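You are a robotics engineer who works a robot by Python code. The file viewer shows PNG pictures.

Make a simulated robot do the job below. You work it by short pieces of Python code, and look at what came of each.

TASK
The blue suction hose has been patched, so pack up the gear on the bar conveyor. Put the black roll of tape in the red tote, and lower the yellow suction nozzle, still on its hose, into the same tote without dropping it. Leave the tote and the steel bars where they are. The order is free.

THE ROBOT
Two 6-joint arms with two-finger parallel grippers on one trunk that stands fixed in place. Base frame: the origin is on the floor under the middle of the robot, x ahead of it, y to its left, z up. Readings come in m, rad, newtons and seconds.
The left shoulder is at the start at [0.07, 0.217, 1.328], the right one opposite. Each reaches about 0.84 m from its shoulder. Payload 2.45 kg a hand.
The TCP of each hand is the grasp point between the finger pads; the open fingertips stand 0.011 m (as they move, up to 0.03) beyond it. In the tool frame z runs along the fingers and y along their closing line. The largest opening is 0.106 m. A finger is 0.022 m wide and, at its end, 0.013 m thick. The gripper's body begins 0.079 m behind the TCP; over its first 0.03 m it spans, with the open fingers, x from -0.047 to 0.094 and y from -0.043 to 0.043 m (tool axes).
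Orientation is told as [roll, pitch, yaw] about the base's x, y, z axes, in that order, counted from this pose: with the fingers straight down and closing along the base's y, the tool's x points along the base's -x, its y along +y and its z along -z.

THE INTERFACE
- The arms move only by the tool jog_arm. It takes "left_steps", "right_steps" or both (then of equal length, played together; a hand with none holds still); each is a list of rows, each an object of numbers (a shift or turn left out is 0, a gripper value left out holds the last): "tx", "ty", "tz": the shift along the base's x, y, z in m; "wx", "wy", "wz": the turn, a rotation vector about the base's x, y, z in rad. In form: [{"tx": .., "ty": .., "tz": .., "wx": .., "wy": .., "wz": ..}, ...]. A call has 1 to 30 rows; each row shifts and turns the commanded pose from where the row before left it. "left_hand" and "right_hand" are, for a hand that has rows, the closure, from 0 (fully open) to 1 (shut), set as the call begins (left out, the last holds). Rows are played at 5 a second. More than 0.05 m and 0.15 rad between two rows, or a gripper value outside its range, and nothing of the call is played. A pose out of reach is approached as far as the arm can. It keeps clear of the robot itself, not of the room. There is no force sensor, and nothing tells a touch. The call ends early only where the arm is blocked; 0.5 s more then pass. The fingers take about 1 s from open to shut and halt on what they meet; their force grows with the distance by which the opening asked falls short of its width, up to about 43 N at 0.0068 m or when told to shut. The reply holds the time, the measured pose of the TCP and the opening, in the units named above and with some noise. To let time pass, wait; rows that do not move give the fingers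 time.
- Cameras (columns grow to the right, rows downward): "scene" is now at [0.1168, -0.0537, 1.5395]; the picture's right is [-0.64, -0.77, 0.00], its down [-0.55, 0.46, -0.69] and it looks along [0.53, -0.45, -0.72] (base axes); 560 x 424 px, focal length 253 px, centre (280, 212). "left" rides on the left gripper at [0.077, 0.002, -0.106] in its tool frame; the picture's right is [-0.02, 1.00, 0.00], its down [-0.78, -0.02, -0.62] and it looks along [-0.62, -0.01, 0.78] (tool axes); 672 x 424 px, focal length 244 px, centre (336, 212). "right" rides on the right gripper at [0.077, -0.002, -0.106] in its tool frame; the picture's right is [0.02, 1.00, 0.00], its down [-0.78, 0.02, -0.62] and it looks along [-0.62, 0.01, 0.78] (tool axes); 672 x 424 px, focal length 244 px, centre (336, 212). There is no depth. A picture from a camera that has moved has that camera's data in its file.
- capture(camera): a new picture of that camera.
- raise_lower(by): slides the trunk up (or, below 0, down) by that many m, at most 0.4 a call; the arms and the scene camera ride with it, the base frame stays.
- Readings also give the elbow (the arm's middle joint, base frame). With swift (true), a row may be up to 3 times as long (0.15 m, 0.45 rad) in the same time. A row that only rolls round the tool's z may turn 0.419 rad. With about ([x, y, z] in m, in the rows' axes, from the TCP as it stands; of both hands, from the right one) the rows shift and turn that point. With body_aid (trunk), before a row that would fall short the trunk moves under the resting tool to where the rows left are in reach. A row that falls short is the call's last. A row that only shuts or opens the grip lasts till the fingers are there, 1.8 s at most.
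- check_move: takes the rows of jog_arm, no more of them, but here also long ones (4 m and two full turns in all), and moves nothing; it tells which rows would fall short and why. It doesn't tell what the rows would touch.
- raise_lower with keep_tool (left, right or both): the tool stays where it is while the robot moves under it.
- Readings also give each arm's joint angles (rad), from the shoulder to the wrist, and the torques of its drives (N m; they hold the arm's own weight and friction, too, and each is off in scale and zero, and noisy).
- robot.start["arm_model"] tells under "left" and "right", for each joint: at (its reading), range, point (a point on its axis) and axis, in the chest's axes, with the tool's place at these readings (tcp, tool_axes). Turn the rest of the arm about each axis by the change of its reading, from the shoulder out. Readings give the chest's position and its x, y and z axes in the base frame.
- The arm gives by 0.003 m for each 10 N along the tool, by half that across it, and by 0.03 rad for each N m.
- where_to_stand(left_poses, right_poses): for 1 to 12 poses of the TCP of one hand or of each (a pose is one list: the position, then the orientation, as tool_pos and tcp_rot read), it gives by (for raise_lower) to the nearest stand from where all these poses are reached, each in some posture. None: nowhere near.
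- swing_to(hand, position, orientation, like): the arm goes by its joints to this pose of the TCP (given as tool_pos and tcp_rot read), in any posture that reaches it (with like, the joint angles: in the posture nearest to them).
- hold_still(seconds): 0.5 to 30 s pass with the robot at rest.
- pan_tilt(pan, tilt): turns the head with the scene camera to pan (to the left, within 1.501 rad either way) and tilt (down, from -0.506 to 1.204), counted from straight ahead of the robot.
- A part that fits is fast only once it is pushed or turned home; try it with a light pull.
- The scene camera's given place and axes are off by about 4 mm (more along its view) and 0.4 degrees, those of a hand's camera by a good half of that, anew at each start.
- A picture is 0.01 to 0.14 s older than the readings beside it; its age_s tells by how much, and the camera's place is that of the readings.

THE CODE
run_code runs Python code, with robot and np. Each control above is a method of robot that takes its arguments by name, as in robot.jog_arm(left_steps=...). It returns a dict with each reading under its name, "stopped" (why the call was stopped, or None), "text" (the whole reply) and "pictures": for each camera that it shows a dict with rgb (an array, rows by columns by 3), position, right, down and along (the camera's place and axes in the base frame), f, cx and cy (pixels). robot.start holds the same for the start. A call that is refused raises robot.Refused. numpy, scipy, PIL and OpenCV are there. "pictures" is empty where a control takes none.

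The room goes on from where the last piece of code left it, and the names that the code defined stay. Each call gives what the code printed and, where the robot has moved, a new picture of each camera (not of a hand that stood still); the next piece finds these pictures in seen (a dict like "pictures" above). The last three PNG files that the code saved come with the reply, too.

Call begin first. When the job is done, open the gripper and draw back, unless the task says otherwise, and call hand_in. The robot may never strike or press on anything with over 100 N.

Request:
begin()

```text
The code runs in /workdir/runs/start0.
time: 0.0
left_tool_pos: [0.641, 0.2162, 0.9783]
left_tcp_rot: [0.003, 0.001, 0.001]
left_gripper_width: 0.1058
left_joint angles: [0.869, 0.0, 0.0, 0.916, 0.0, -1.784, 0.0]
left_joint torques: [20.11, -0.51, 1.47, 7.42, -0.03, 0.19, 0.03]
left_elbow: [0.3141, 0.2148, 1.1572]
right_tool_pos: [0.3137, -0.3851, 1.3437]
right_tcp_rot: [0.0, 0.001, 0.001]
right_gripper_width: 0.1061
right_joint angles: [0.616, 1.878, 0.0, 2.051, 2.128, -1.977, 0.499]
right_joint torques: [4.97, 8.32, 0.35, -3.38, -0.04, -0.04, 0.06]
right_elbow: [0.0417, -0.4974, 1.418]
trunk travel left (down, up): [-0.8, 0.14]
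chest position: [0.0026, -0.0016, 1.3269]
chest axes: [[1.0, 0.0004, -0.0028], [-0.0004, 1.0, 0.001], [0.0028, -0.001, 1.0]]
head pan, tilt: [-0.696, 0.801]
at 0 s; pictures: scene, right, left
```

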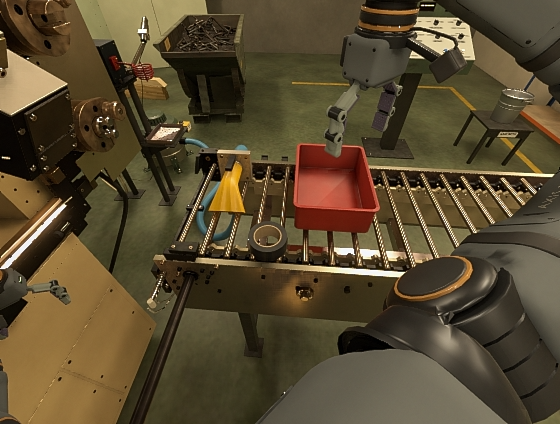

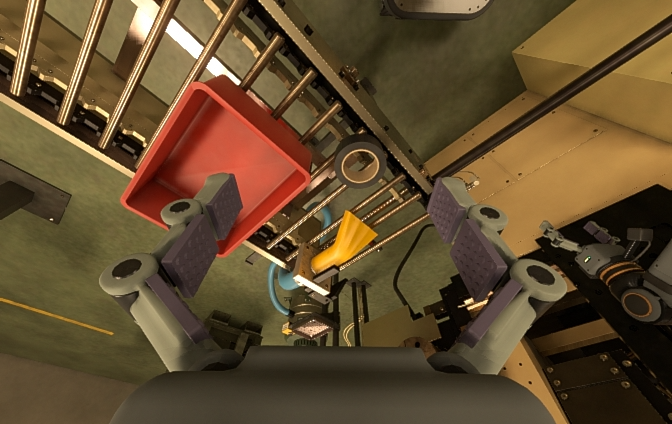

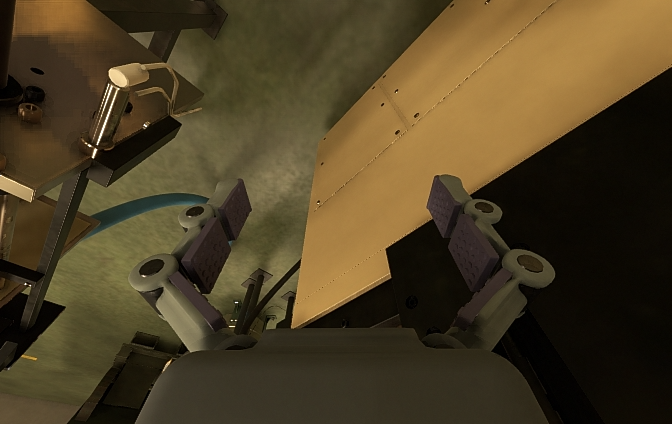

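```python
from PIL import Image
import json
print(robot.start.keys())
for k,p in robot.start['pictures'].items():
    print(k,{a:b for a,b in p.items() if a!='rgb'})
print(robot.start['arm_model'])
def save(p,name,crop=None,s=2):
    im=Image.fromarray(np.asarray(p['rgb']).astype(np.uint8))
    if crop: im=im.crop(crop)
    im=im.resize((int(im.width*s),int(im.height*s)),Image.LANCZOS)
    im.save(name)
P0=robot.start['pictures']
save(P0['scene'],'a.png',(130,110,410,320),4)
save(P0['right'],'b.png',(200,90,460,350),4)
```

```text
dict_keys(['stopped', 'text', 'time', 'left_tool_pos', 'left_tcp_rot', 'left_gripper_width', 'left_joint angles', 'left_joint torques', 'left_elbow', 'right_tool_pos', 'right_tcp_rot', 'right_gripper_width', 'right_joint angles', 'right_joint torques', 'right_elbow', 'trunk travel left (down, up)', 'chest position', 'chest axes', 'head pan, tilt', 'pictures', 'arm_model'])
scene {'position': array([ 0.1168, -0.0537,  1.5395]), 'right': array([-0.6407, -0.7678,  0.001 ]), 'down': array([-0.5534,  0.4609, -0.6938]), 'along': array([ 0.5322, -0.445 , -0.7202]), 'f': 252.6, 'cx': 280.0, 'cy': 212.0, 'age_s': 0.122}
right {'position': array([ 0.2352, -0.387 ,  1.4482]), 'right': array([-2.320e-02,  9.997e-01, -2.000e-04]), 'down': array([0.7828, 0.0182, 0.622 ]), 'along': array([ 0.6218,  0.0143, -0.783 ]), 'f': 243.9, 'cx': 336.0, 'cy': 212.0, 'age_s': 0.112}
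left {'position': array([0.564 , 0.2172, 1.0849]), 'right': array([0.0226, 0.9998, 0.0015]), 'down': array([ 0.7835, -0.0186,  0.6211]), 'along': array([ 0.6209, -0.0129, -0.7838]), 'f': 243.9, 'cx': 336.0, 'cy': 212.0, 'age_s': 0.121}
{'left': {'at': [0.86987, 0.00017, 0.0, 0.91577, 0.0, -1.7839, -0.00017], 'range': [[-1.15192, 2.96706], [-0.40143, 2.56563], [0.0, 0.0], [0.03491, 2.51327], [-2.86234, 2.86234], [-2.00713, 0.95993], [-3.00197, 3.00197]], 'point': [[0.0663, 0.1491, 0.0005], [0.0663, 0.2181, 0.0004], [0.1347, 0.218, -0.057], [0.3133, 0.2179, -0.1683], [0.4204, 0.2179, -0.1749], [0.6345, 0.218, -0.1275], [0.6347, 0.2179, -0.1825]], 'axis': [[0.0, -1.0, 0.001], [0.6429, 0.0008, 0.766], [0.0, 0.0, 0.0], [0.0001, -1.0, 0.001], [-0.9764, -0.0003, -0.2159], [0.0001, -1.0, 0.001], [-0.0045, 0.001, 1.0]], 'slides': [False, False, False, False, False, False, False], 'tcp': [0.6354, 0.2178, -0.3445], 'tool_axes': [[-1.0, 0.0, -0.0045], [0.0, 1.0, -0.001], [0.0045, -0.001, -1.0]]}, 'right': {'at': [0.61628, 1.87832, 0.0, 2.05146, 2.12721, -1.97798, 0.49934], 'range': [[-1.15192, 2.96706], [-0.40143, 2.56563], [0.0, 0.0], [0.03491, 2.51327], [-2.86234, 2.86234], [-2.00713, 0.95993], [-3.00197, 3.00197]], 'point': [[0.0663, -0.1463, 0.0008], [0.0663, -0.2153, 0.0009], [0.0506, -0.3004, 0.023], [0.0381, -0.4988, 0.0917], [0.1276, -0.4783, 0.1474], [0.3037, -0.3816, 0.2351], [0.304, -0.3817, 0.1801]], 'axis': [[0.0, -1.0, 0.001], [-0.8145, -0.0006, -0.5802], [0.0, 0.0, 0.0], [-0.553, 0.3035, 0.7759], [0.8034, 0.441, 0.4], [0.4795, -0.8775, 0.0044], [0.006, -0.0018, -1.0]], 'slides': [False, False, False, False, False, False, False], 'tcp': [0.305, -0.382, 0.0181], 'tool_axes': [[-1.0, -0.0007, -0.006], [-0.0007, 1.0, -0.0018], [0.006, -0.0018, -1.0]]}}
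at 0 s; pictures: a.png, b.png
```

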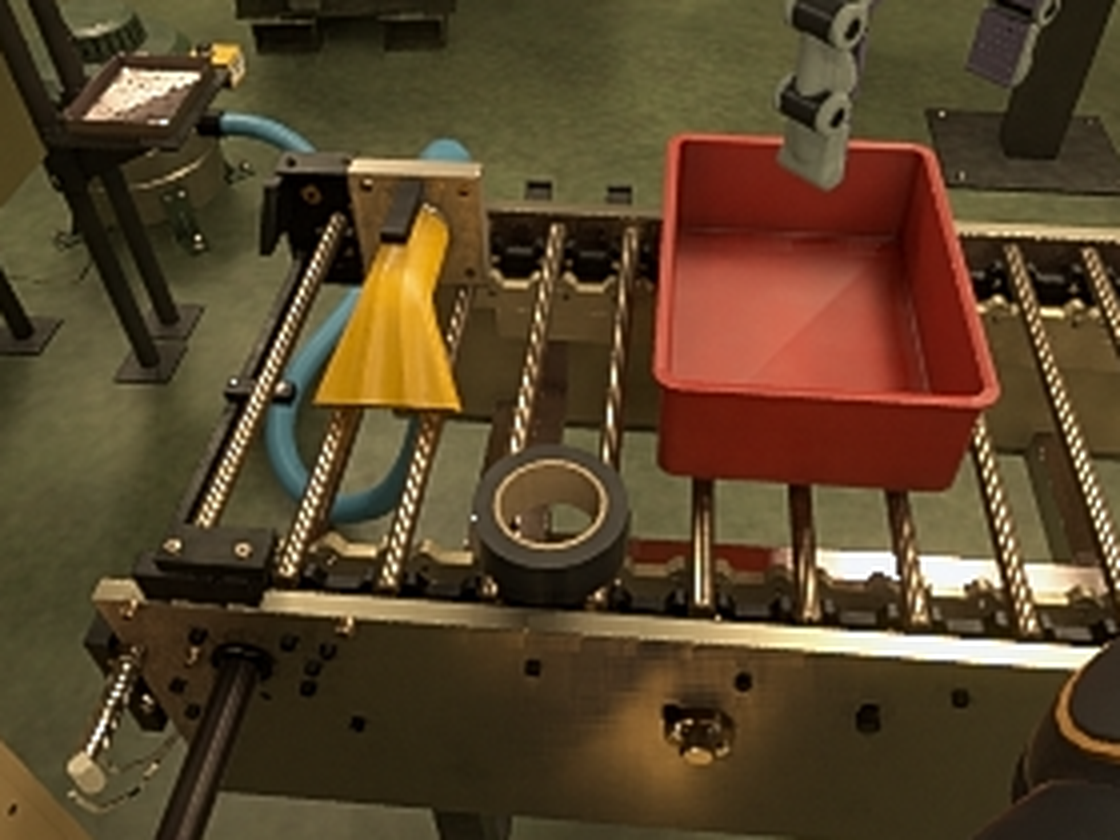

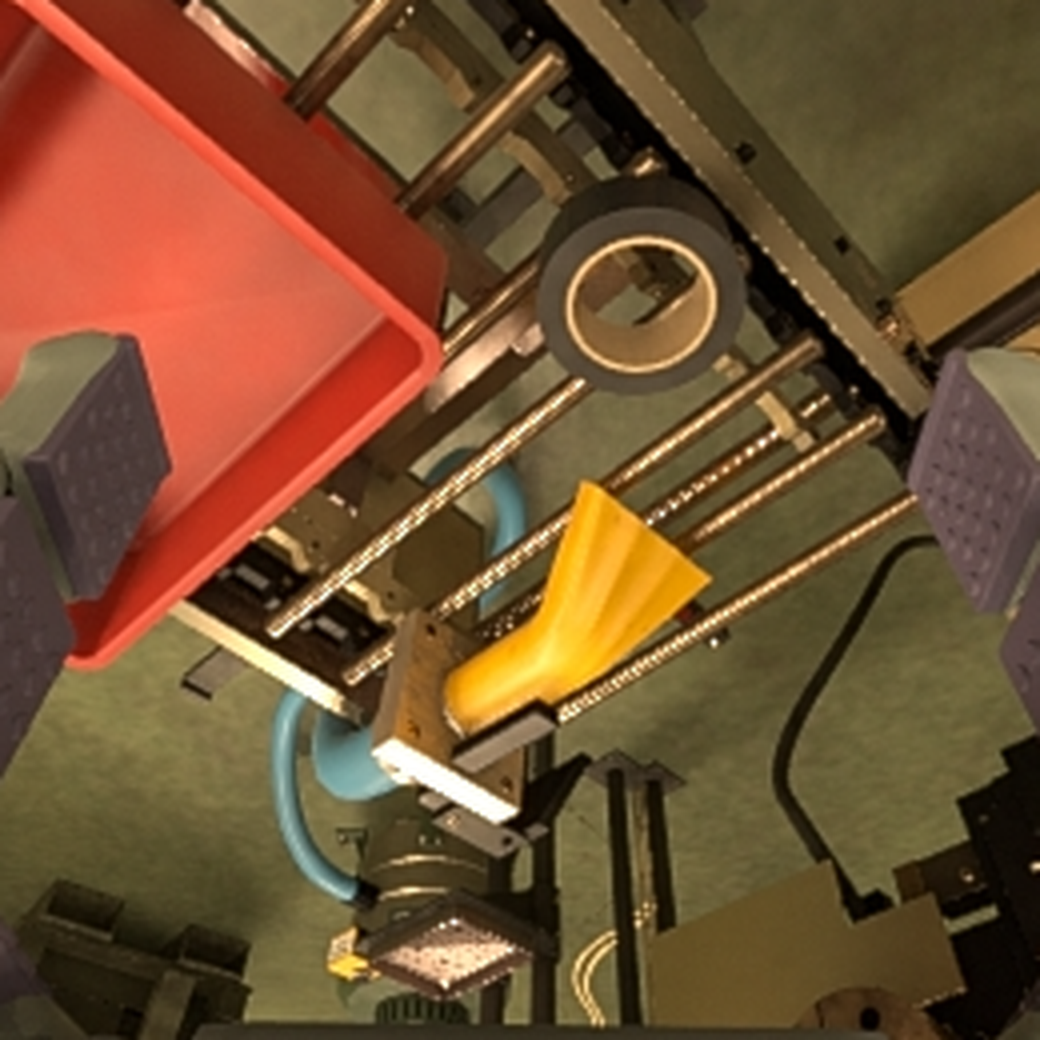

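```python
def ray(p,u,v):
    d=p['along']+p['right']*(u-p['cx'])/p['f']+p['down']*(v-p['cy'])/p['f']
    return np.array(p['position']),d/np.linalg.norm(d)
def tri(*obs):
    A=np.zeros((3,3));b=np.zeros(3);R=[]
    for p,u,v in obs:
        o,d=ray(p,u,v);M=np.eye(3)-np.outer(d,d);A+=M;b+=M@o;R.append((o,M))
    x=np.linalg.solve(A,b)
    return x.round(4),[round(float(np.linalg.norm(M@(x-o))),4) for o,M in R]
def onz(p,u,v,z):
    o,d=ray(p,u,v);return (o+d*(z-o[2])/d[2]).round(4)
def proj(p,x):
    d=np.array(x)-p['position'];w=d@p['along']
    return (round(p['cx']+p['f']*(d@p['right'])/w,1),round(p['cy']+p['f']*(d@p['down'])/w,1))
S=P0['scene'];R=P0['right']
def s(u,v): return (S,130+u/4,110+v/4)
def r(u,v): return (R,200+u/4,90+v/4)
print('tape',tri(s(552,503),r(642,303)))
print('noz tip near tote',tri(s(461,411),r(585,482)))
print('noz tip far',tri(s(313,404),r(711,578)))
print('plate top tote side',tri(s(481,164),r(374,748)))
print('plate top other',tri(s(350,161),r(502,823)))
print('handle end',tri(s(396,238),r(549,710)))
print('tote near left',tri(s(661,385),r(438,355)))
print('tote far left',tri(s(672,138),r(85,668)))
print('tote near right',tri(s(995,402),(R,196,82)))
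print('tote far right',tri(s(930,145),(R,121,203)))
```

```text
tape (array([ 0.4951, -0.3256,  0.9545]), [0.0017, 0.0017])
noz tip near tote (array([ 0.6567, -0.3486,  0.9094]), [0.0002, 0.0002])
noz tip far (array([ 0.7359, -0.2511,  0.9204]), [0.0009, 0.0009])
plate top tote side (array([ 0.8203, -0.4957,  1.0152]), [0.0002, 0.0002])
plate top other (array([ 0.9043, -0.4038,  1.0176]), [0.0027, 0.0027])
handle end (array([ 0.7694, -0.3712,  1.0186]), [0.0009, 0.0009])
tote near left (array([ 0.5023, -0.4367,  1.0018]), [0.0007, 0.0007])
tote far left (array([ 0.7781, -0.7031,  0.9818]), [0.0003, 0.0003])
tote near right (array([ 0.3249, -0.6105,  1.008 ]), [0.0039, 0.0039])
tote far right (array([ 0.5842, -0.8759,  0.9949]), [0.0033, 0.0033])
at 0 s; pictures: none, as the robot has not moved
```

```python
from scipy.spatial.transform import Rotation as Rot
R0=np.diag([-1.,1,-1])
def rpy2R(rpy): return Rot.from_euler('xyz',rpy).as_matrix()@R0
def R2rpy(Rm): return Rot.from_matrix(Rm@R0.T).as_euler('xyz')
last=robot.start
def pose(h='right'):
    return np.array(last[h+'_tool_pos']),rpy2R(last[h+'_tcp_rot'])
def rows_to(p0,Ra,p1,Rb,step=0.03,rstep=0.1,n=None):
    d=np.array(p1)-p0; w=Rot.from_matrix(Rb@Ra.T).as_rotvec()
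    if n is None: n=int(max(1,np.ceil(np.linalg.norm(d)/step),np.ceil(np.linalg.norm(w)/rstep)))
    return [dict(tx=float(d[0]/n),ty=float(d[1]/n),tz=float(d[2]/n),wx=float(w[0]/n),wy=float(w[1]/n),wz=float(w[2]/n)) for _ in range(n)]
def show(o,h='right'):
    print('t',o['time'],'stopped',o['stopped'],'pos',o[h+'_tool_pos'],'rot',o[h+'_tcp_rot'],'w',o[h+'_gripper_width'])
    print('  q',o[h+'_joint angles'],'tau',o[h+'_joint torques'],'elbow',o[h+'_elbow'],'chest',o['chest position'])
def chk(p1,rpy,h='right',frm=None):
    p0,Ra=pose(h)
    rows=rows_to(p0,Ra,p1,rpy2R(rpy),step=0.04,rstep=0.12)
    o=robot.check_move(**{h+'_steps':rows[:30]})
    print(o['text'])
def go(p1,rpy=None,h='right',step=0.03,rstep=0.1,grip=None,**kw):
    global last
    p0,Ra=pose(h)
    Rb=Ra if rpy is None else (rpy2R(rpy) if np.shape(rpy)==(3,) else rpy)
    rows=rows_to(p0,Ra,p1,Rb,step,rstep)
    for i in range(0,len(rows),30):
        a={h+'_steps':rows[i:i+30]}
        if grip is not None: a[h+'_hand']=grip
        last=robot.jog_arm(**a,**kw)
        if last['stopped']: print(last['text']);break
    show(last,h)
    return last
chk([0.55,-0.33,1.22],[0,0,-0.75])
chk([0.62,-0.33,1.2],[0,-0.3,-0.75])
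```

```text
right hand would fall short: row 5, 6, 7 (row 5: joint 2 at its end (1 is at the shoulder); short by 0.039 m and 0.105 rad; no clear posture reaches the last pose from here; it does with the tool turned by [0.384, -0.349, 0.0] rad about the base axes; with body_aid the robot looks for a place from which the rows are in reach)
right hand would fall short: row 5, 6, 7, 8, 9 (row 5: joint 2 at its end (1 is at the shoulder); short by 0.023 m and 0.052 rad; the last pose is in reach with the trunk moved by 0.1 m; with body_aid the robot looks for a place from which the rows are in reach)
at 0 s; pictures: scene
```

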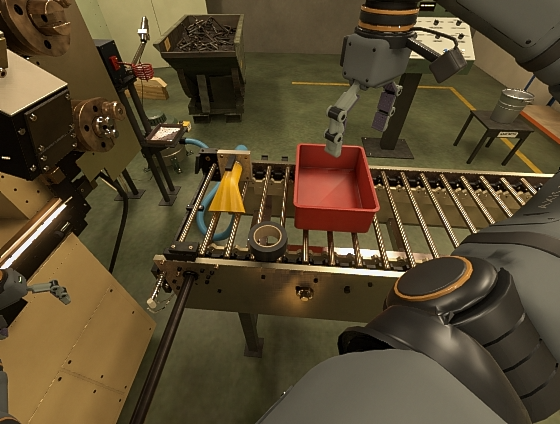

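```python
from scipy.optimize import least_squares
AM=robot.start['arm_model']
def fk(q,h='right',chest=None,pts=False):
    m=AM[h];T=np.eye(4);P=[]
    for i in range(7):
        a=np.array(m['axis'][i]);pt=np.array(m['point'][i])
        P.append(T[:3,:3]@pt+T[:3,3])
        if i==2: continue
        Rm=Rot.from_rotvec(a/np.linalg.norm(a)*(q[i]-m['at'][i])).as_matrix()
        Ti=np.eye(4);Ti[:3,:3]=Rm;Ti[:3,3]=pt-Rm@pt;T=T@Ti
    c=np.array(last['chest position']) if chest is None else np.array([0.0026,-0.0016,chest])
    C=np.array(robot.start['chest axes']).T
    p=C@(T[:3,:3]@np.array(m['tcp'])+T[:3,3])+c
    Rm=C@T[:3,:3]@np.array(m['tool_axes']).T
    if pts: return p,Rm,[C@x+c for x in P]
    return p,Rm
IDX=[0,1,3,4,5,6]
def ik1(p,Rm,q0,h='right',chest=None):
    rg=np.array(AM[h]['range'])[IDX]
    def f(x):
        q=np.zeros(7);q[IDX]=x
        pp,RR=fk(q,h,chest)
        return np.r_[pp-p,0.3*Rot.from_matrix(RR@Rm.T).as_rotvec()]
    x0=np.clip(np.array(q0)[IDX],rg[:,0]+1e-3,rg[:,1]-1e-3)
    s=least_squares(f,x0,bounds=(rg[:,0],rg[:,1]),max_nfev=60)
    q=np.zeros(7);q[IDX]=s.x
    return q,np.linalg.norm(s.fun)
def iks(p,rpy,h='right',chest=None,n=14):
    Rm=rpy2R(rpy) if np.shape(rpy)==(3,) else rpy
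    rg=np.array(AM[h]['range']);out=[];rng=np.random.default_rng(0)
    for k in range(n):
        q0=last[h+'_joint angles'] if k==0 else rng.uniform(rg[:,0],rg[:,1])
        q,e=ik1(np.array(p),Rm,q0,h,chest)
        if e<2e-3 and not any(np.abs(q-o).max()<0.05 for o in out): out.append(q)
    return [o.round(2) for o in out]
print(fk(last['right_joint angles']))
import time
t=time.time()
for p,rpy,c in [([0.495,-0.326,0.93],[0,0,-0.75],None),([0.495,-0.326,1.1],[0,0,-0.75],None),([0.55,-0.33,1.15],[0,0,-0.75],1.44),([0.6,-0.33,1.15],[0,-0.5,-0.75],None),([0.77,-0.37,0.97],[0,-0.7,-0.75],None),([0.55,-0.65,0.95],[0,-0.5,-0.75],None)]:
    print(p,rpy,c,iks(p,rpy,chest=c))
print(time.time()-t)
```

```text
(array([ 0.30800209, -0.38329262,  1.34372076]), array([[-1.00001462e+00, -1.58826225e-03,  3.57124821e-03],
       [-1.57173650e-03,  1.00000085e+00,  8.23219803e-04],
       [-3.57339597e-03,  8.20631173e-04, -1.00001733e+00]]))
[0.495, -0.326, 0.93] [0, 0, -0.75] None [array([ 0.3 ,  0.35,  0.  ,  1.6 ,  0.35, -1.9 ,  0.76])]
[0.495, -0.326, 1.1] [0, 0, -0.75] None []
[0.55, -0.33, 1.15] [0, 0, -0.75] 1.44 []
[0.6, -0.33, 1.15] [0, -0.5, -0.75] None [array([ 0.71,  0.15,  0.  ,  1.69, -0.21, -2.  ,  0.55])]
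[0.77, -0.37, 0.97] [0, -0.7, -0.75] None []
[0.55, -0.65, 0.95] [0, -0.5, -0.75] None [array([ 0.45,  0.81,  0.  ,  0.98,  0.53, -1.12,  0.38])]
5.651460886001587
at 0 s; pictures: none, as the robot has not moved
```

```python
def ori(az,tilt,spin=0.,side=0.):
    return Rot.from_euler('z',az).as_matrix()@Rot.from_euler('x',side).as_matrix()@Rot.from_euler('y',-tilt).as_matrix()@R0@Rot.from_euler('z',spin).as_matrix()
for p,a in [([0.62,-0.33,1.18],(-0.6,0.8,np.pi)),([0.72,-0.36,1.16],(-0.6,0.9,np.pi)),([0.5,-0.33,1.12],(-0.6,0.6,np.pi)),([0.5,-0.33,1.15],(-0.6,0.8,np.pi)),([0.495,-0.326,0.94],(-0.75,0.0,np.pi))]:
    print(p,a,iks(p,ori(*a)))
```

```text
[0.62, -0.33, 1.18] (-0.6, 0.8, 3.141592653589793) [array([ 0.61,  0.11,  0.  ,  1.84, -0.32, -1.74, -2.74])]
[0.72, -0.36, 1.16] (-0.6, 0.9, 3.141592653589793) [array([ 0.78,  0.12,  0.  ,  1.39, -0.34, -1.38, -2.67])]
[0.5, -0.33, 1.12] (-0.6, 0.6, 3.141592653589793) [array([ 0.3 ,  0.34,  0.  ,  2.2 ,  0.01, -2.  , -2.55])]
[0.5, -0.33, 1.15] (-0.6, 0.8, 3.141592653589793) [array([ 0.24,  0.25,  0.  ,  2.31, -0.2 , -1.88, -2.64])]
[0.495, -0.326, 0.94] (-0.75, 0.0, 3.141592653589793) [array([ 0.31,  0.36,  0.  ,  1.62,  0.36, -1.92, -2.37])]
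at 0 s; pictures: none, as the robot has not moved
```

```python
def swing(p,Rm,like=None,h='right'):
    global last
    a=dict(hand=h,position=[float(x) for x in p],orientation=[float(x) for x in R2rpy(Rm)])
    if like is not None: a['like']=[float(x) for x in like]
    last=robot.swing_to(**a); show(last,h); return last
swing([0.60,-0.33,1.2],ori(-0.6,0.85,np.pi),[0.61,0.11,0,1.84,-0.32,-1.74,-2.74])
```

```text
Traceback (most recent call last):
  File "code6", line 7, in <module>
    swing([0.60,-0.33,1.2],ori(-0.6,0.85,np.pi),[0.61,0.11,0,1.84,-0.32,-1.74,-2.74])
    ~~~~~^^^^^^^^^^^^^^^^^^^^^^^^^^^^^^^^^^^^^^^^^^^^^^^^^^^^^^^^^^^^^^^^^^^^^^^^^^^^
  File "code6", line 6, in swing
    last=robot.swing_to(**a); show(last,h); return last
Refused: it found no way there; nothing moved
at 0 s; pictures: scene
```

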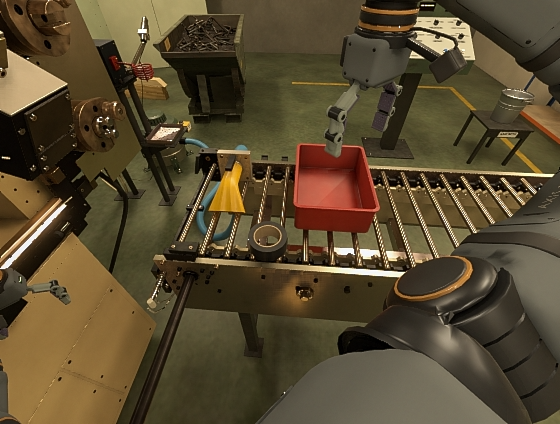

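```python
def jpath(qs,h='right',step=0.04,rstep=0.12):
    poses=[]
    for qa,qb in zip(qs[:-1],qs[1:]):
        for t in np.linspace(0,1,200): poses.append(fk(np.array(qa)*(1-t)+np.array(qb)*t,h))
    keep=[poses[0]]
    for i,(p,Rm) in enumerate(poses):
        if np.linalg.norm(p-keep[-1][0])>step or Rot.from_matrix(Rm@keep[-1][1].T).magnitude()>rstep: keep.append(poses[i-1])
    keep.append(poses[-1])
    rows=[rows_to(a[0],a[1],b[0],b[1],n=1)[0] for a,b in zip(keep[:-1],keep[1:])]
    return rows,keep
q0=last['right_joint angles']
q1=iks([0.60,-0.33,1.2],ori(-0.6,0.85,np.pi))[0];print(q1)
qm=q1.copy();qm[6]=0.3
rows,keep=jpath([q0,qm])
for p,Rm in keep: print(p.round(3),Rm[:,2].round(2))
print(robot.check_move(right_steps=rows[:30])['text'])
```

```text
[ 0.58  0.1   0.    1.95 -0.34 -1.77 -2.77]
[ 0.308 -0.383  1.344] [ 0.  0. -1.]
[ 0.341 -0.396  1.328] [ 0.09 -0.02 -1.  ]
[ 0.376 -0.406  1.311] [ 0.19 -0.05 -0.98]
[ 0.41  -0.412  1.296] [ 0.28 -0.07 -0.96]
[ 0.446 -0.415  1.281] [ 0.36 -0.09 -0.93]
[ 0.481 -0.414  1.267] [ 0.45 -0.11 -0.89]
[ 0.516 -0.409  1.252] [ 0.53 -0.14 -0.84]
[ 0.55  -0.399  1.237] [ 0.59 -0.19 -0.78]
[ 0.576 -0.384  1.223] [ 0.64 -0.24 -0.73]
[ 0.595 -0.362  1.211] [ 0.65 -0.32 -0.69]
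[ 0.601 -0.336  1.201] [ 0.63 -0.4  -0.67]
[ 0.601 -0.328  1.199] [ 0.62 -0.42 -0.66]
right hand would fall short: row 9, 10, 11 (row 9: joint 2 at its end (1 is at the shoulder); short by 0.026 m and 0.087 rad; another posture of the arm reaches the last pose; with body_aid the robot looks for a place from which the rows are in reach)
at 0 s; pictures: scene
```

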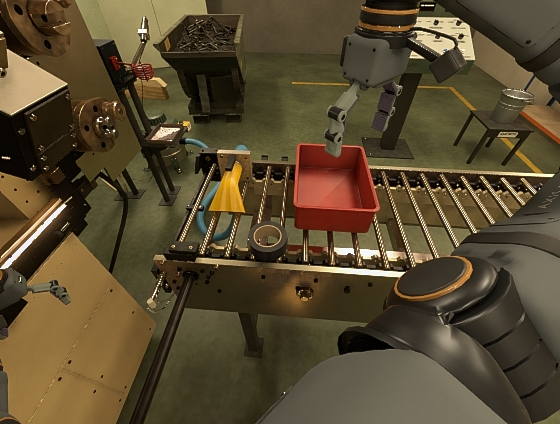

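```python
p,Rm=fk(qm)
swing(p,Rm,qm)
```

```text
Traceback (most recent call last):
  File "code8", line 3, in <module>
    swing(p,Rm,qm)
    ~~~~~^^^^^^^^^
  File "code6", line 6, in swing
    last=robot.swing_to(**a); show(last,h); return last
Refused: it found no way there; nothing moved
at 0 s; pictures: scene
```

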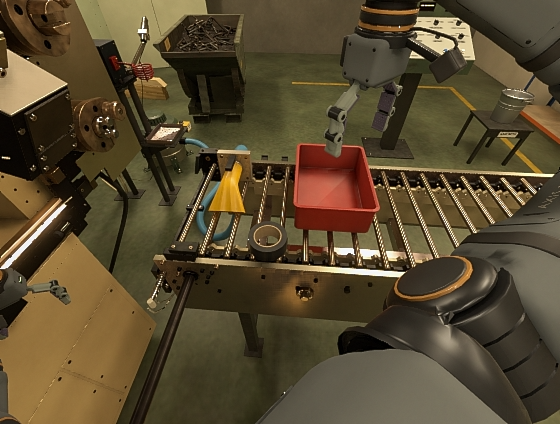

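```python
ims=[]
for pan,tilt in [(0.0,0.5),(-0.7,0.15),(-1.3,0.4),(0.6,0.6)]:
    last=robot.pan_tilt(pan=pan,tilt=tilt)
    ims.append(robot.capture(camera='scene')['pictures']['scene'])
Image.fromarray(np.vstack([np.hstack([ims[0]['rgb'],ims[1]['rgb']]),np.hstack([ims[2]['rgb'],ims[3]['rgb']])]).astype(np.uint8)).save('a.png')
last=robot.pan_tilt(pan=-0.6,tilt=0.7)
show(last)
```

```text
t 8.4 stopped None pos [0.3139, -0.3853, 1.3436] rot [0.001, 0.001, 0.001] w 0.1061
  q [0.613, 1.881, 0.0, 2.051, 2.129, -1.974, 0.496] tau [5.12, 7.91, 0.22, -3.37, -0.05, -0.08, 0.05] elbow [0.0424, -0.4979, 1.4184] chest [0.0026, -0.0016, 1.3269]
at 8 s; pictures: scene, a.png
```

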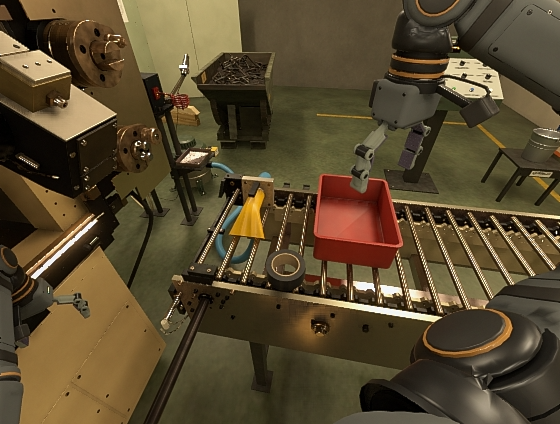

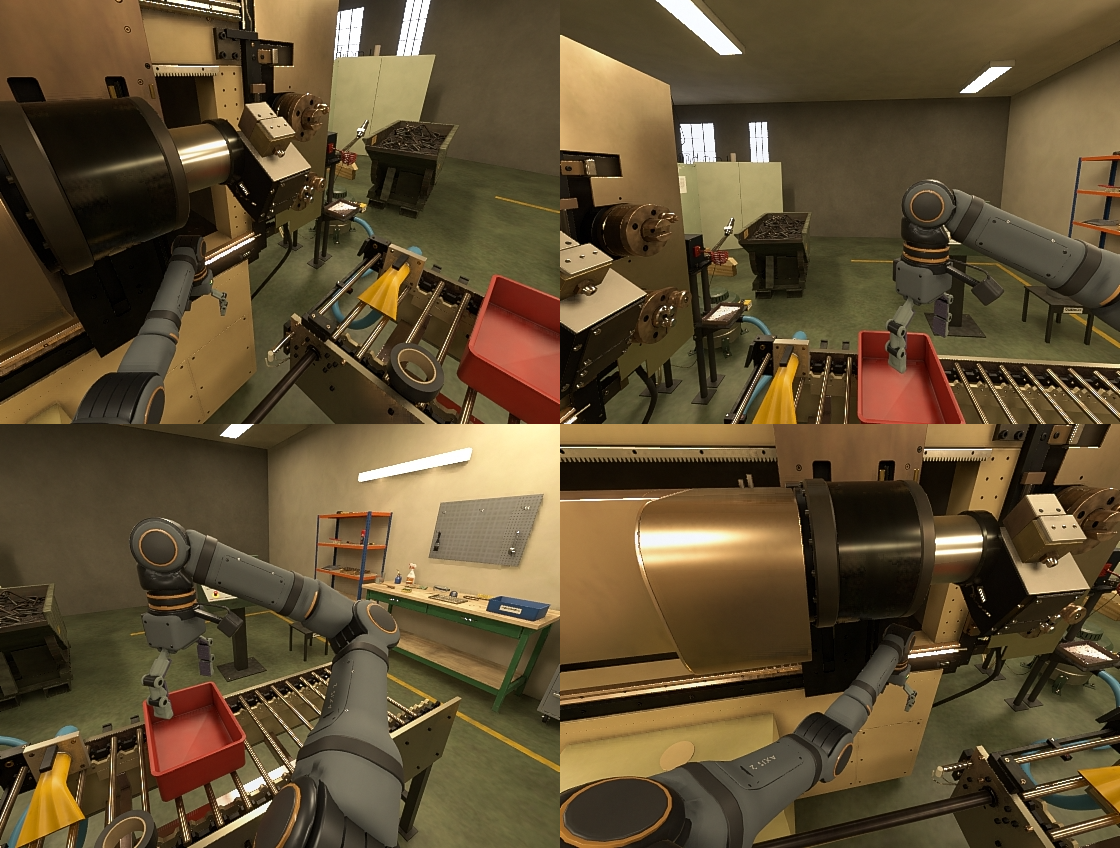

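```python
q0=np.array(last['right_joint angles'])
for t in [0.7,0.5,0.35]:
    q=q0*(1-t)+qm*t
    p,Rm=fk(q)
    print(t,q.round(2),p.round(3))
    try:
        swing(p,Rm,q);break
    except robot.Refused as e: print(e)
```

```text
0.7 [ 0.59  0.63  0.    1.98  0.4  -1.83  0.36] [ 0.575 -0.385  1.224]
t 11.5 stopped None pos [0.5748, -0.3843, 1.2249] rot [-0.091, -0.74, -0.229] w 0.1061
  q [-0.264, 2.487, 0.0, 2.004, 1.417, -0.557, 1.292] tau [12.19, 6.12, 0.36, -5.51, -0.48, 0.08, 0.0] elbow [0.1615, -0.3982, 1.5485] chest [0.0041, -0.0005, 1.3269]
at 12 s; pictures: scene, right
```

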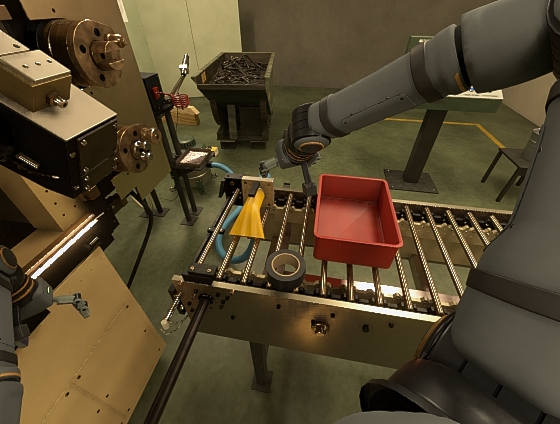

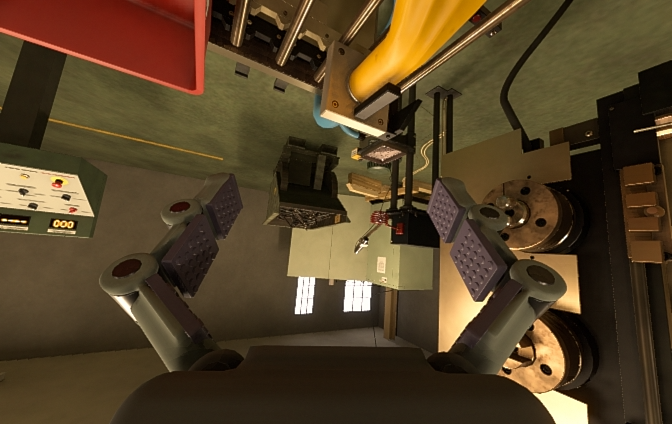

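```python
L1=seen['right']
for t in [0.12,0.3]:
    q=q0*(1-t)+qm*t
    p,Rm=fk(q)
    print(t,q.round(2),p.round(3),iks(p,Rm))
    try:
        swing(p,Rm,q)
    except robot.Refused as e: print(e)
```

```text
0.12 [ 0.61  1.67  0.    2.04  1.83 -1.95  0.47] [ 0.365 -0.402  1.316] [array([ 0.61,  1.67,  0.  ,  2.04,  1.83, -1.95,  0.47])]
t 13.9 stopped None pos [0.366, -0.4008, 1.3193] rot [-0.038, -0.153, 0.012] w 0.1061
  q [0.6, 1.703, 0.0, 2.044, 1.862, -1.923, 0.476] tau [5.98, 9.15, 0.27, -2.58, -0.1, 0.21, 0.03] elbow [0.0732, -0.5135, 1.3759] chest [0.003, -0.002, 1.327]
0.3 [ 0.6   1.35  0.    2.02  1.39 -1.91  0.44] [ 0.445 -0.415  1.281] [array([ 0.6 ,  1.35,  0.  ,  2.02,  1.39, -1.91,  0.44]), array([ 0.36,  1.8 ,  0.  ,  2.02,  1.69, -1.5 ,  0.45])]
t 15.2 stopped None pos [0.4464, -0.4144, 1.2816] rot [-0.084, -0.373, -0.004] w 0.1061
  q [0.583, 1.403, 0.0, 2.033, 1.433, -1.871, 0.452] tau [9.25, 8.67, 0.12, -0.45, -0.41, 0.37, 0.01] elbow [0.1222, -0.5085, 1.3043] chest [0.0027, -0.0018, 1.3272]
at 15 s; pictures: scene, right
```

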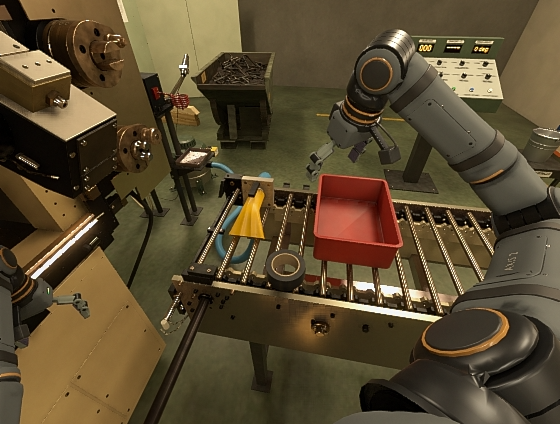

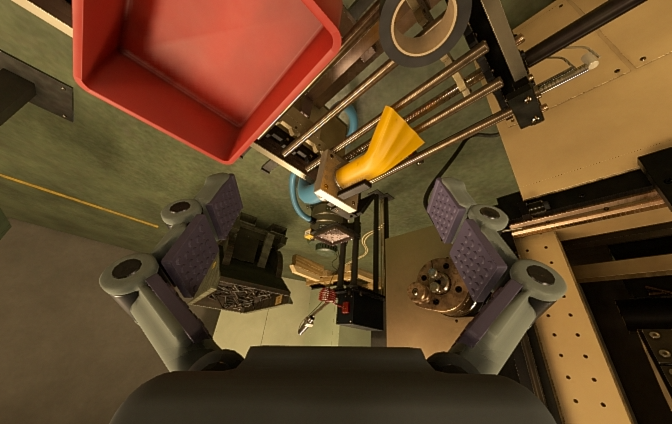

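```python
L2=seen['right']
rows,keep=jpath([last['right_joint angles'],qm])
o=robot.check_move(right_steps=rows);print(o['text'])
if 'fall short' not in o['text']:
    last=robot.jog_arm(right_steps=rows);show(last)
```

```text
every row is in reach
t 17.2 stopped None pos [0.6048, -0.3294, 1.1961] rot [-0.068, -0.839, -0.492] w 0.1061
  q [0.576, 0.112, 0.0, 1.955, -0.323, -1.772, 0.307] tau [14.54, 0.67, 0.31, 5.85, -0.42, 1.1, 0.03] elbow [0.256, -0.2477, 1.0987] chest [0.0052, -0.0007, 1.326]
at 17 s; pictures: scene, right
```

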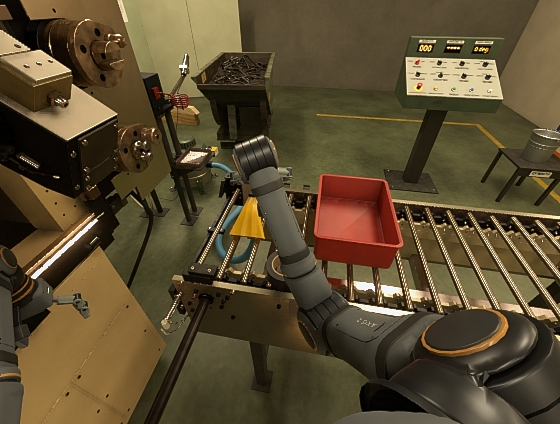

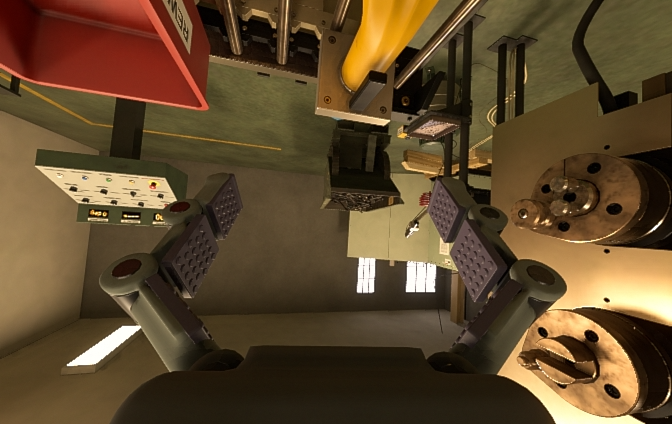

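```python
L3=seen['right']
def roll(a,h='right'):
    global last
    p,Rm=pose(h);n=int(np.ceil(abs(a)/0.3));w=Rm[:,2]*a/n
    last=robot.jog_arm(**{h+'_steps':[dict(wx=float(w[0]),wy=float(w[1]),wz=float(w[2]))]*n});show(last,h)
roll(-2.95)
go([0.70,-0.35,1.17],ori(-0.65,0.85,np.pi))
```

```text
t 19.7 stopped None pos [0.6046, -0.3284, 1.1965] rot [-0.145, 0.827, 2.369] w 0.1061
  q [0.583, 0.119, 0.0, 1.953, -0.305, -1.784, -2.642] tau [15.41, 1.32, 0.3, 5.93, -0.39, 0.95, 0.09] elbow [0.2582, -0.2531, 1.0962] chest [0.0058, -0.0002, 1.3277]
t 21.0 stopped None pos [0.7011, -0.3516, 1.1693] rot [0.002, 0.845, 2.487] w 0.1061
  q [0.77, 0.099, 0.0, 1.484, -0.372, -1.522, -2.656] tau [18.0, 0.74, 0.17, 7.79, -0.59, 1.05, 0.08] elbow [0.2991, -0.2474, 1.1355] chest [0.0062, -0.0006, 1.3274]
at 21 s; pictures: scene, right
```

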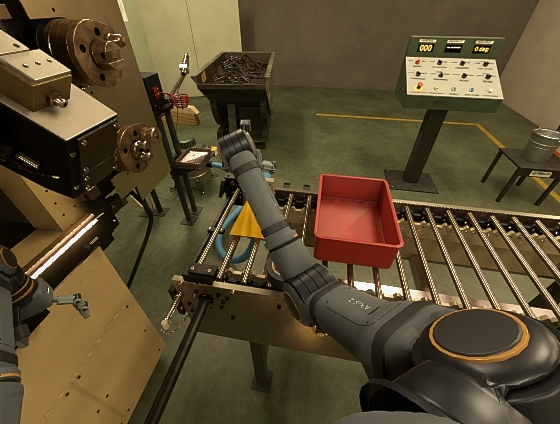

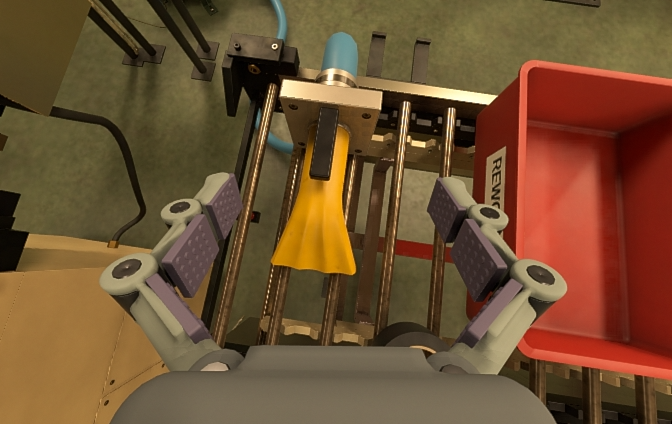

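```python
V1=seen['right']
save(V1,'a.png',(220,0,440,300),4)
go([0.76,-0.43,1.15],ori(-0.65,0.85,np.pi))
V2=robot.capture(camera='right')['pictures']['right']
save(V2,'b.png',(200,0,480,330),3.5)
print(iks([0.68,-0.50,1.13],ori(-0.1,0.9,np.pi)),iks([0.66,-0.52,1.15],ori(0.2,1.1,np.pi)))
```

```text
t 22.3 stopped None pos [0.7601, -0.4301, 1.1517] rot [0.002, 0.856, 2.499] w 0.1061
  q [0.953, 0.241, 0.0, 1.052, -0.25, -1.251, -2.655] tau [19.93, 2.84, 0.33, 8.56, -0.45, 1.04, 0.04] elbow [0.3233, -0.2884, 1.1848] chest [0.0065, -0.001, 1.3272]
[array([-0.84,  2.38,  0.  ,  1.38,  1.18,  0.06, -1.86]), array([-0.84,  2.38,  0.  ,  1.38, -1.96, -0.06,  1.27])] [array([-0.81,  2.17,  0.  ,  1.29,  1.02,  0.44, -2.06]), array([ 0.42,  0.97,  0.  ,  1.29, -1.72,  0.84, -0.58]), array([-0.81,  2.17,  0.  ,  1.29, -2.12, -0.44,  1.08])]
at 22 s; pictures: scene, right, a.png, b.png
```

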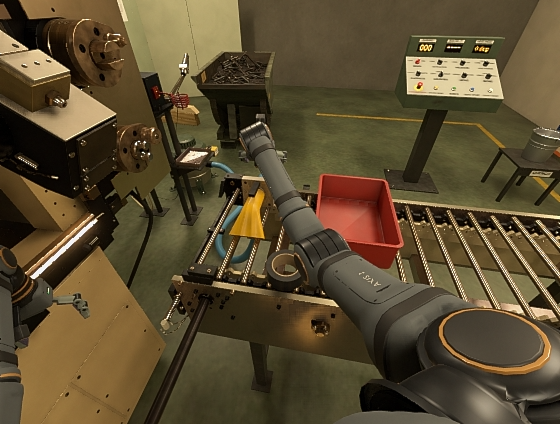

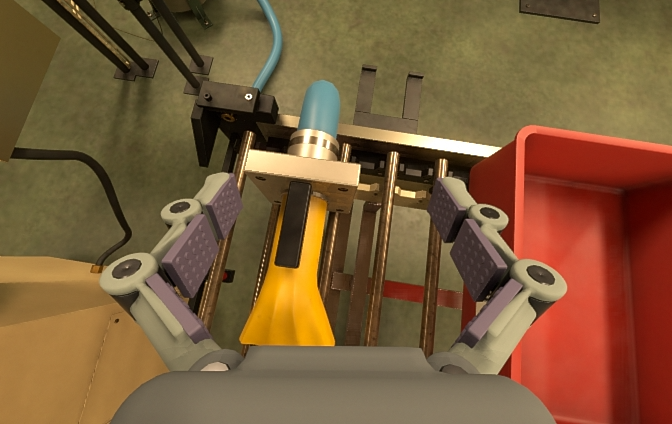

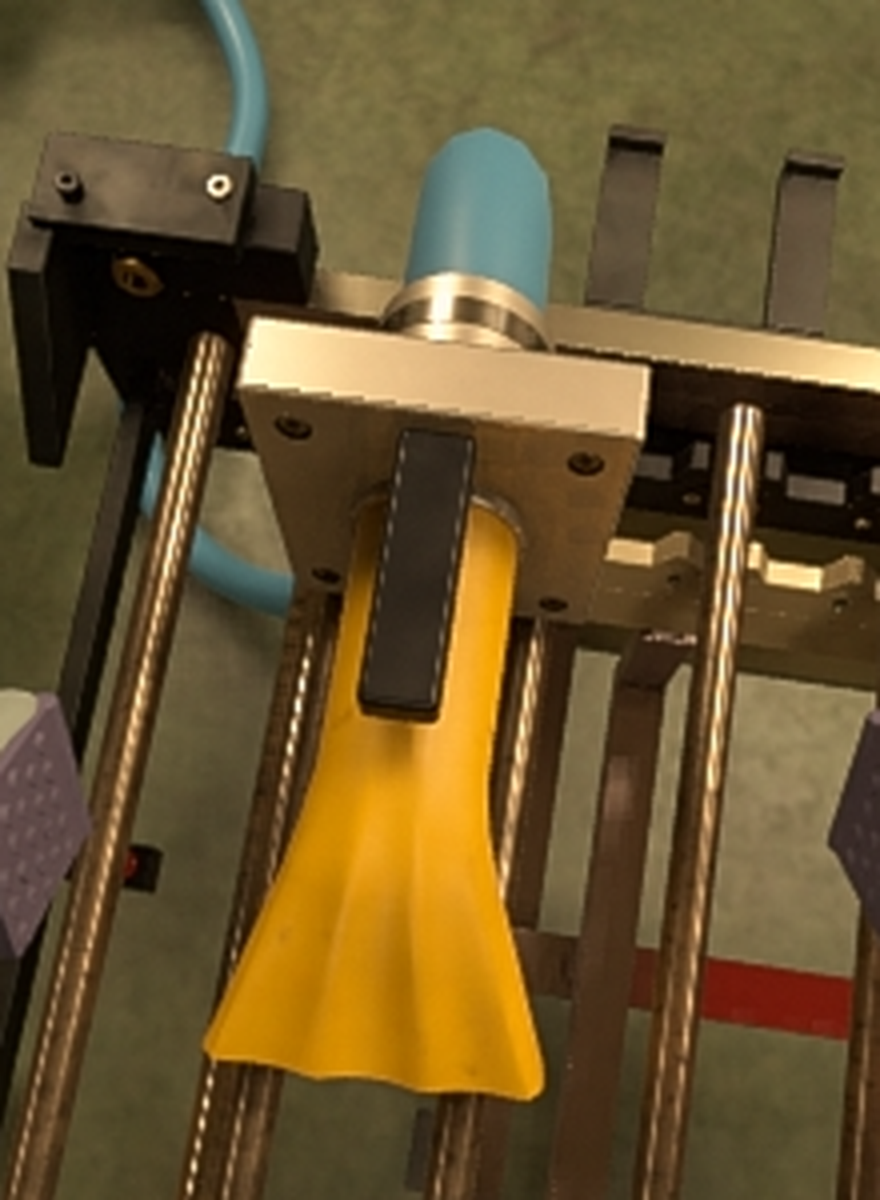

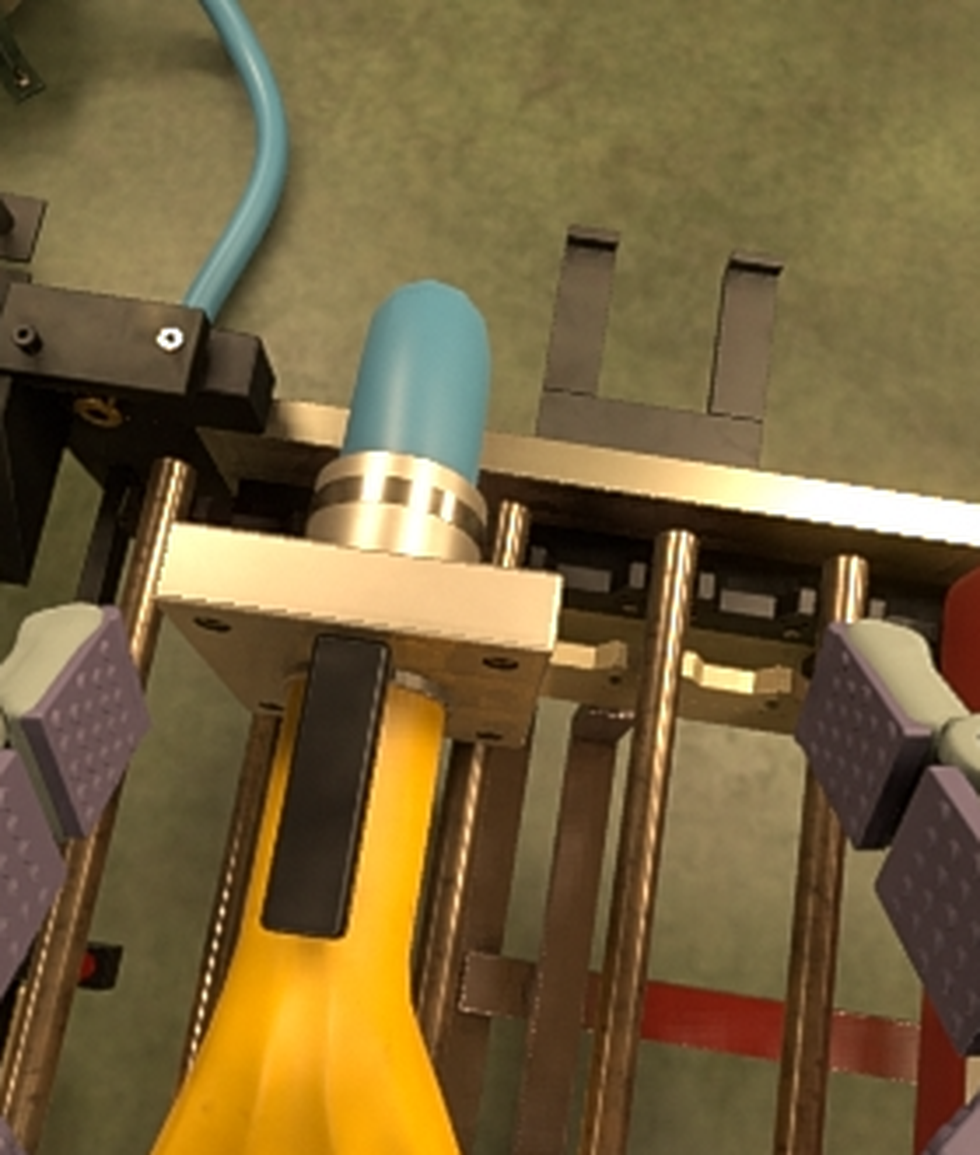

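```python
def a(u,v): return (V1,220+u/4,v/4)
def b(u,v): return (V2,200+u/3.5,v/3.5)
F={}
F['plate_front_R']=tri(a(643,438),b(556,648),r(374,748))
F['plate_front_L']=tri(a(237,386),b(158,597),r(517,812))
F['plate_back_R']=tri(a(649,367),b(561,576))
F['plate_back_L']=tri(a(251,319),b(173,523))
F['h_base_R']=tri(a(474,436),b(389,644))
F['h_base_L']=tri(a(399,428),b(316,635))
F['h_end_R']=tri(a(440,712),b(346,936))
F['h_end_L']=tri(a(360,703),b(263,928))
F['screw_lowR']=tri(a(553,603),b(488,735))
F['screw_upR']=tri(a(586,461),b(500,661))
F['plate_botR']=tri(a(588,622),b(524,745))
F['bar_end']=tri(a(746,406),b(677,535))
F['bar0_end']=tri(a(212,336),b(175,462))
F['fork1']=tri(a(636,130),b(593,229))
F['fork2']=tri(a(815,155),b(756,256))
F['noz_R']=tri(a(541,1097),s(461,411),r(585,482))
F['noz_L']=tri(a(205,1048),s(313,404),r(711,578))
F['block_screw']=tri(a(219,185),b(170,338))
F['clamp_top']=tri(a(466,272),b(402,452))
for k,v in F.items(): print(k,v)
Rs=ori(-0.65,0.85,np.pi)
print(iks([0.66,-0.55,1.13],ori(-0.65,0.85,np.pi,side=0.5)))
print(ori(-0.65,0.85,np.pi,side=0.5))
```

```text
plate_front_R (array([ 0.7804, -0.4809,  1.0407]), [0.0041, 0.0044, 0.0084])
plate_front_L (array([ 0.8612, -0.3916,  1.0394]), [0.0006, 0.0005, 0.0006])
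plate_back_R (array([ 0.7959, -0.4911,  1.0413]), [0.0008, 0.0008])
plate_back_L (array([ 0.8783, -0.4073,  1.0384]), [0.0, 0.0])
h_base_R (array([ 0.8099, -0.4384,  1.0373]), [0.0003, 0.0003])
h_base_L (array([ 0.825 , -0.4225,  1.0366]), [0.0002, 0.0002])
h_end_R (array([ 0.7484, -0.3809,  1.0367]), [0.0004, 0.0004])
h_end_L (array([ 0.7632, -0.3641,  1.0386]), [0.0006, 0.0006])
screw_lowR (array([ 0.7839, -0.4598,  0.9405]), [0.001, 0.001])
screw_upR (array([ 0.788 , -0.4637,  1.0293]), [0.0008, 0.0008])
plate_botR (array([ 0.7736, -0.4718,  0.9248]), [0.001, 0.001])
bar_end (array([ 0.8083, -0.5803,  0.9317]), [0.0013, 0.0013])
bar0_end (array([ 0.9673, -0.4214,  0.9269]), [0.0002, 0.0002])
fork1 (array([ 1.0223, -0.7198,  0.8154]), [0.0008, 0.0008])
fork2 (array([ 0.9439, -0.784 ,  0.8248]), [0.0014, 0.0014])
noz_R (array([ 0.639 , -0.3445,  0.9295]), [0.003, 0.0051, 0.0058])
noz_L (array([ 0.7264, -0.2522,  0.9286]), [0.0035, 0.0037, 0.0024])
block_screw (array([ 0.9789, -0.4467,  0.978 ]), [0.0005, 0.0005])
clamp_top (array([ 0.8721, -0.4834,  1.0103]), [0.0007, 0.0007])
[array([ 0.45,  0.87,  0.  ,  1.4 ,  0.7 , -0.96, -2.38]), array([ 0.45,  0.87,  0.  ,  1.4 , -2.44,  0.96,  0.76]), array([-0.79,  2.27,  0.  ,  1.4 ,  0.12, -0.09, -0.2 ])]
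[[ 0.30742403 -0.53110104  0.78957087]
 [-0.68614869 -0.69862926 -0.2027736 ]
 [ 0.65931058 -0.47942554 -0.5791897 ]]
at 22 s; pictures: none, as the robot has not moved
```

```python
def goc(p,Rm,h='right',step=0.03,rstep=0.1,**kw):
    p0,Ra=pose(h)
    rows=rows_to(p0,Ra,p,Rm,step,rstep)
    o=robot.check_move(**{h+'_steps':rows[:30]})
    if 'fall short' in o['text']: print(o['text']);return False
    go(p,Rm,h,step,rstep,**kw);return True
goc([0.70,-0.56,1.11],ori(-0.65,0.85,np.pi,side=0.7))
V3=robot.capture(camera='right')['pictures']['right']
save(V3,'a.png',None,2)
```

```text
t 24.5 stopped None pos [0.6983, -0.5599, 1.1096] rot [-0.906, 0.61, 1.858] w 0.1061
  q [0.562, 0.775, 0.0, 1.166, 0.846, -0.794, -2.506] tau [15.45, 10.38, 0.28, 6.99, 0.17, 1.16, 0.03] elbow [0.2096, -0.4237, 1.1638] chest [0.0058, -0.0009, 1.3285]
at 24 s; pictures: scene, right, a.png
```

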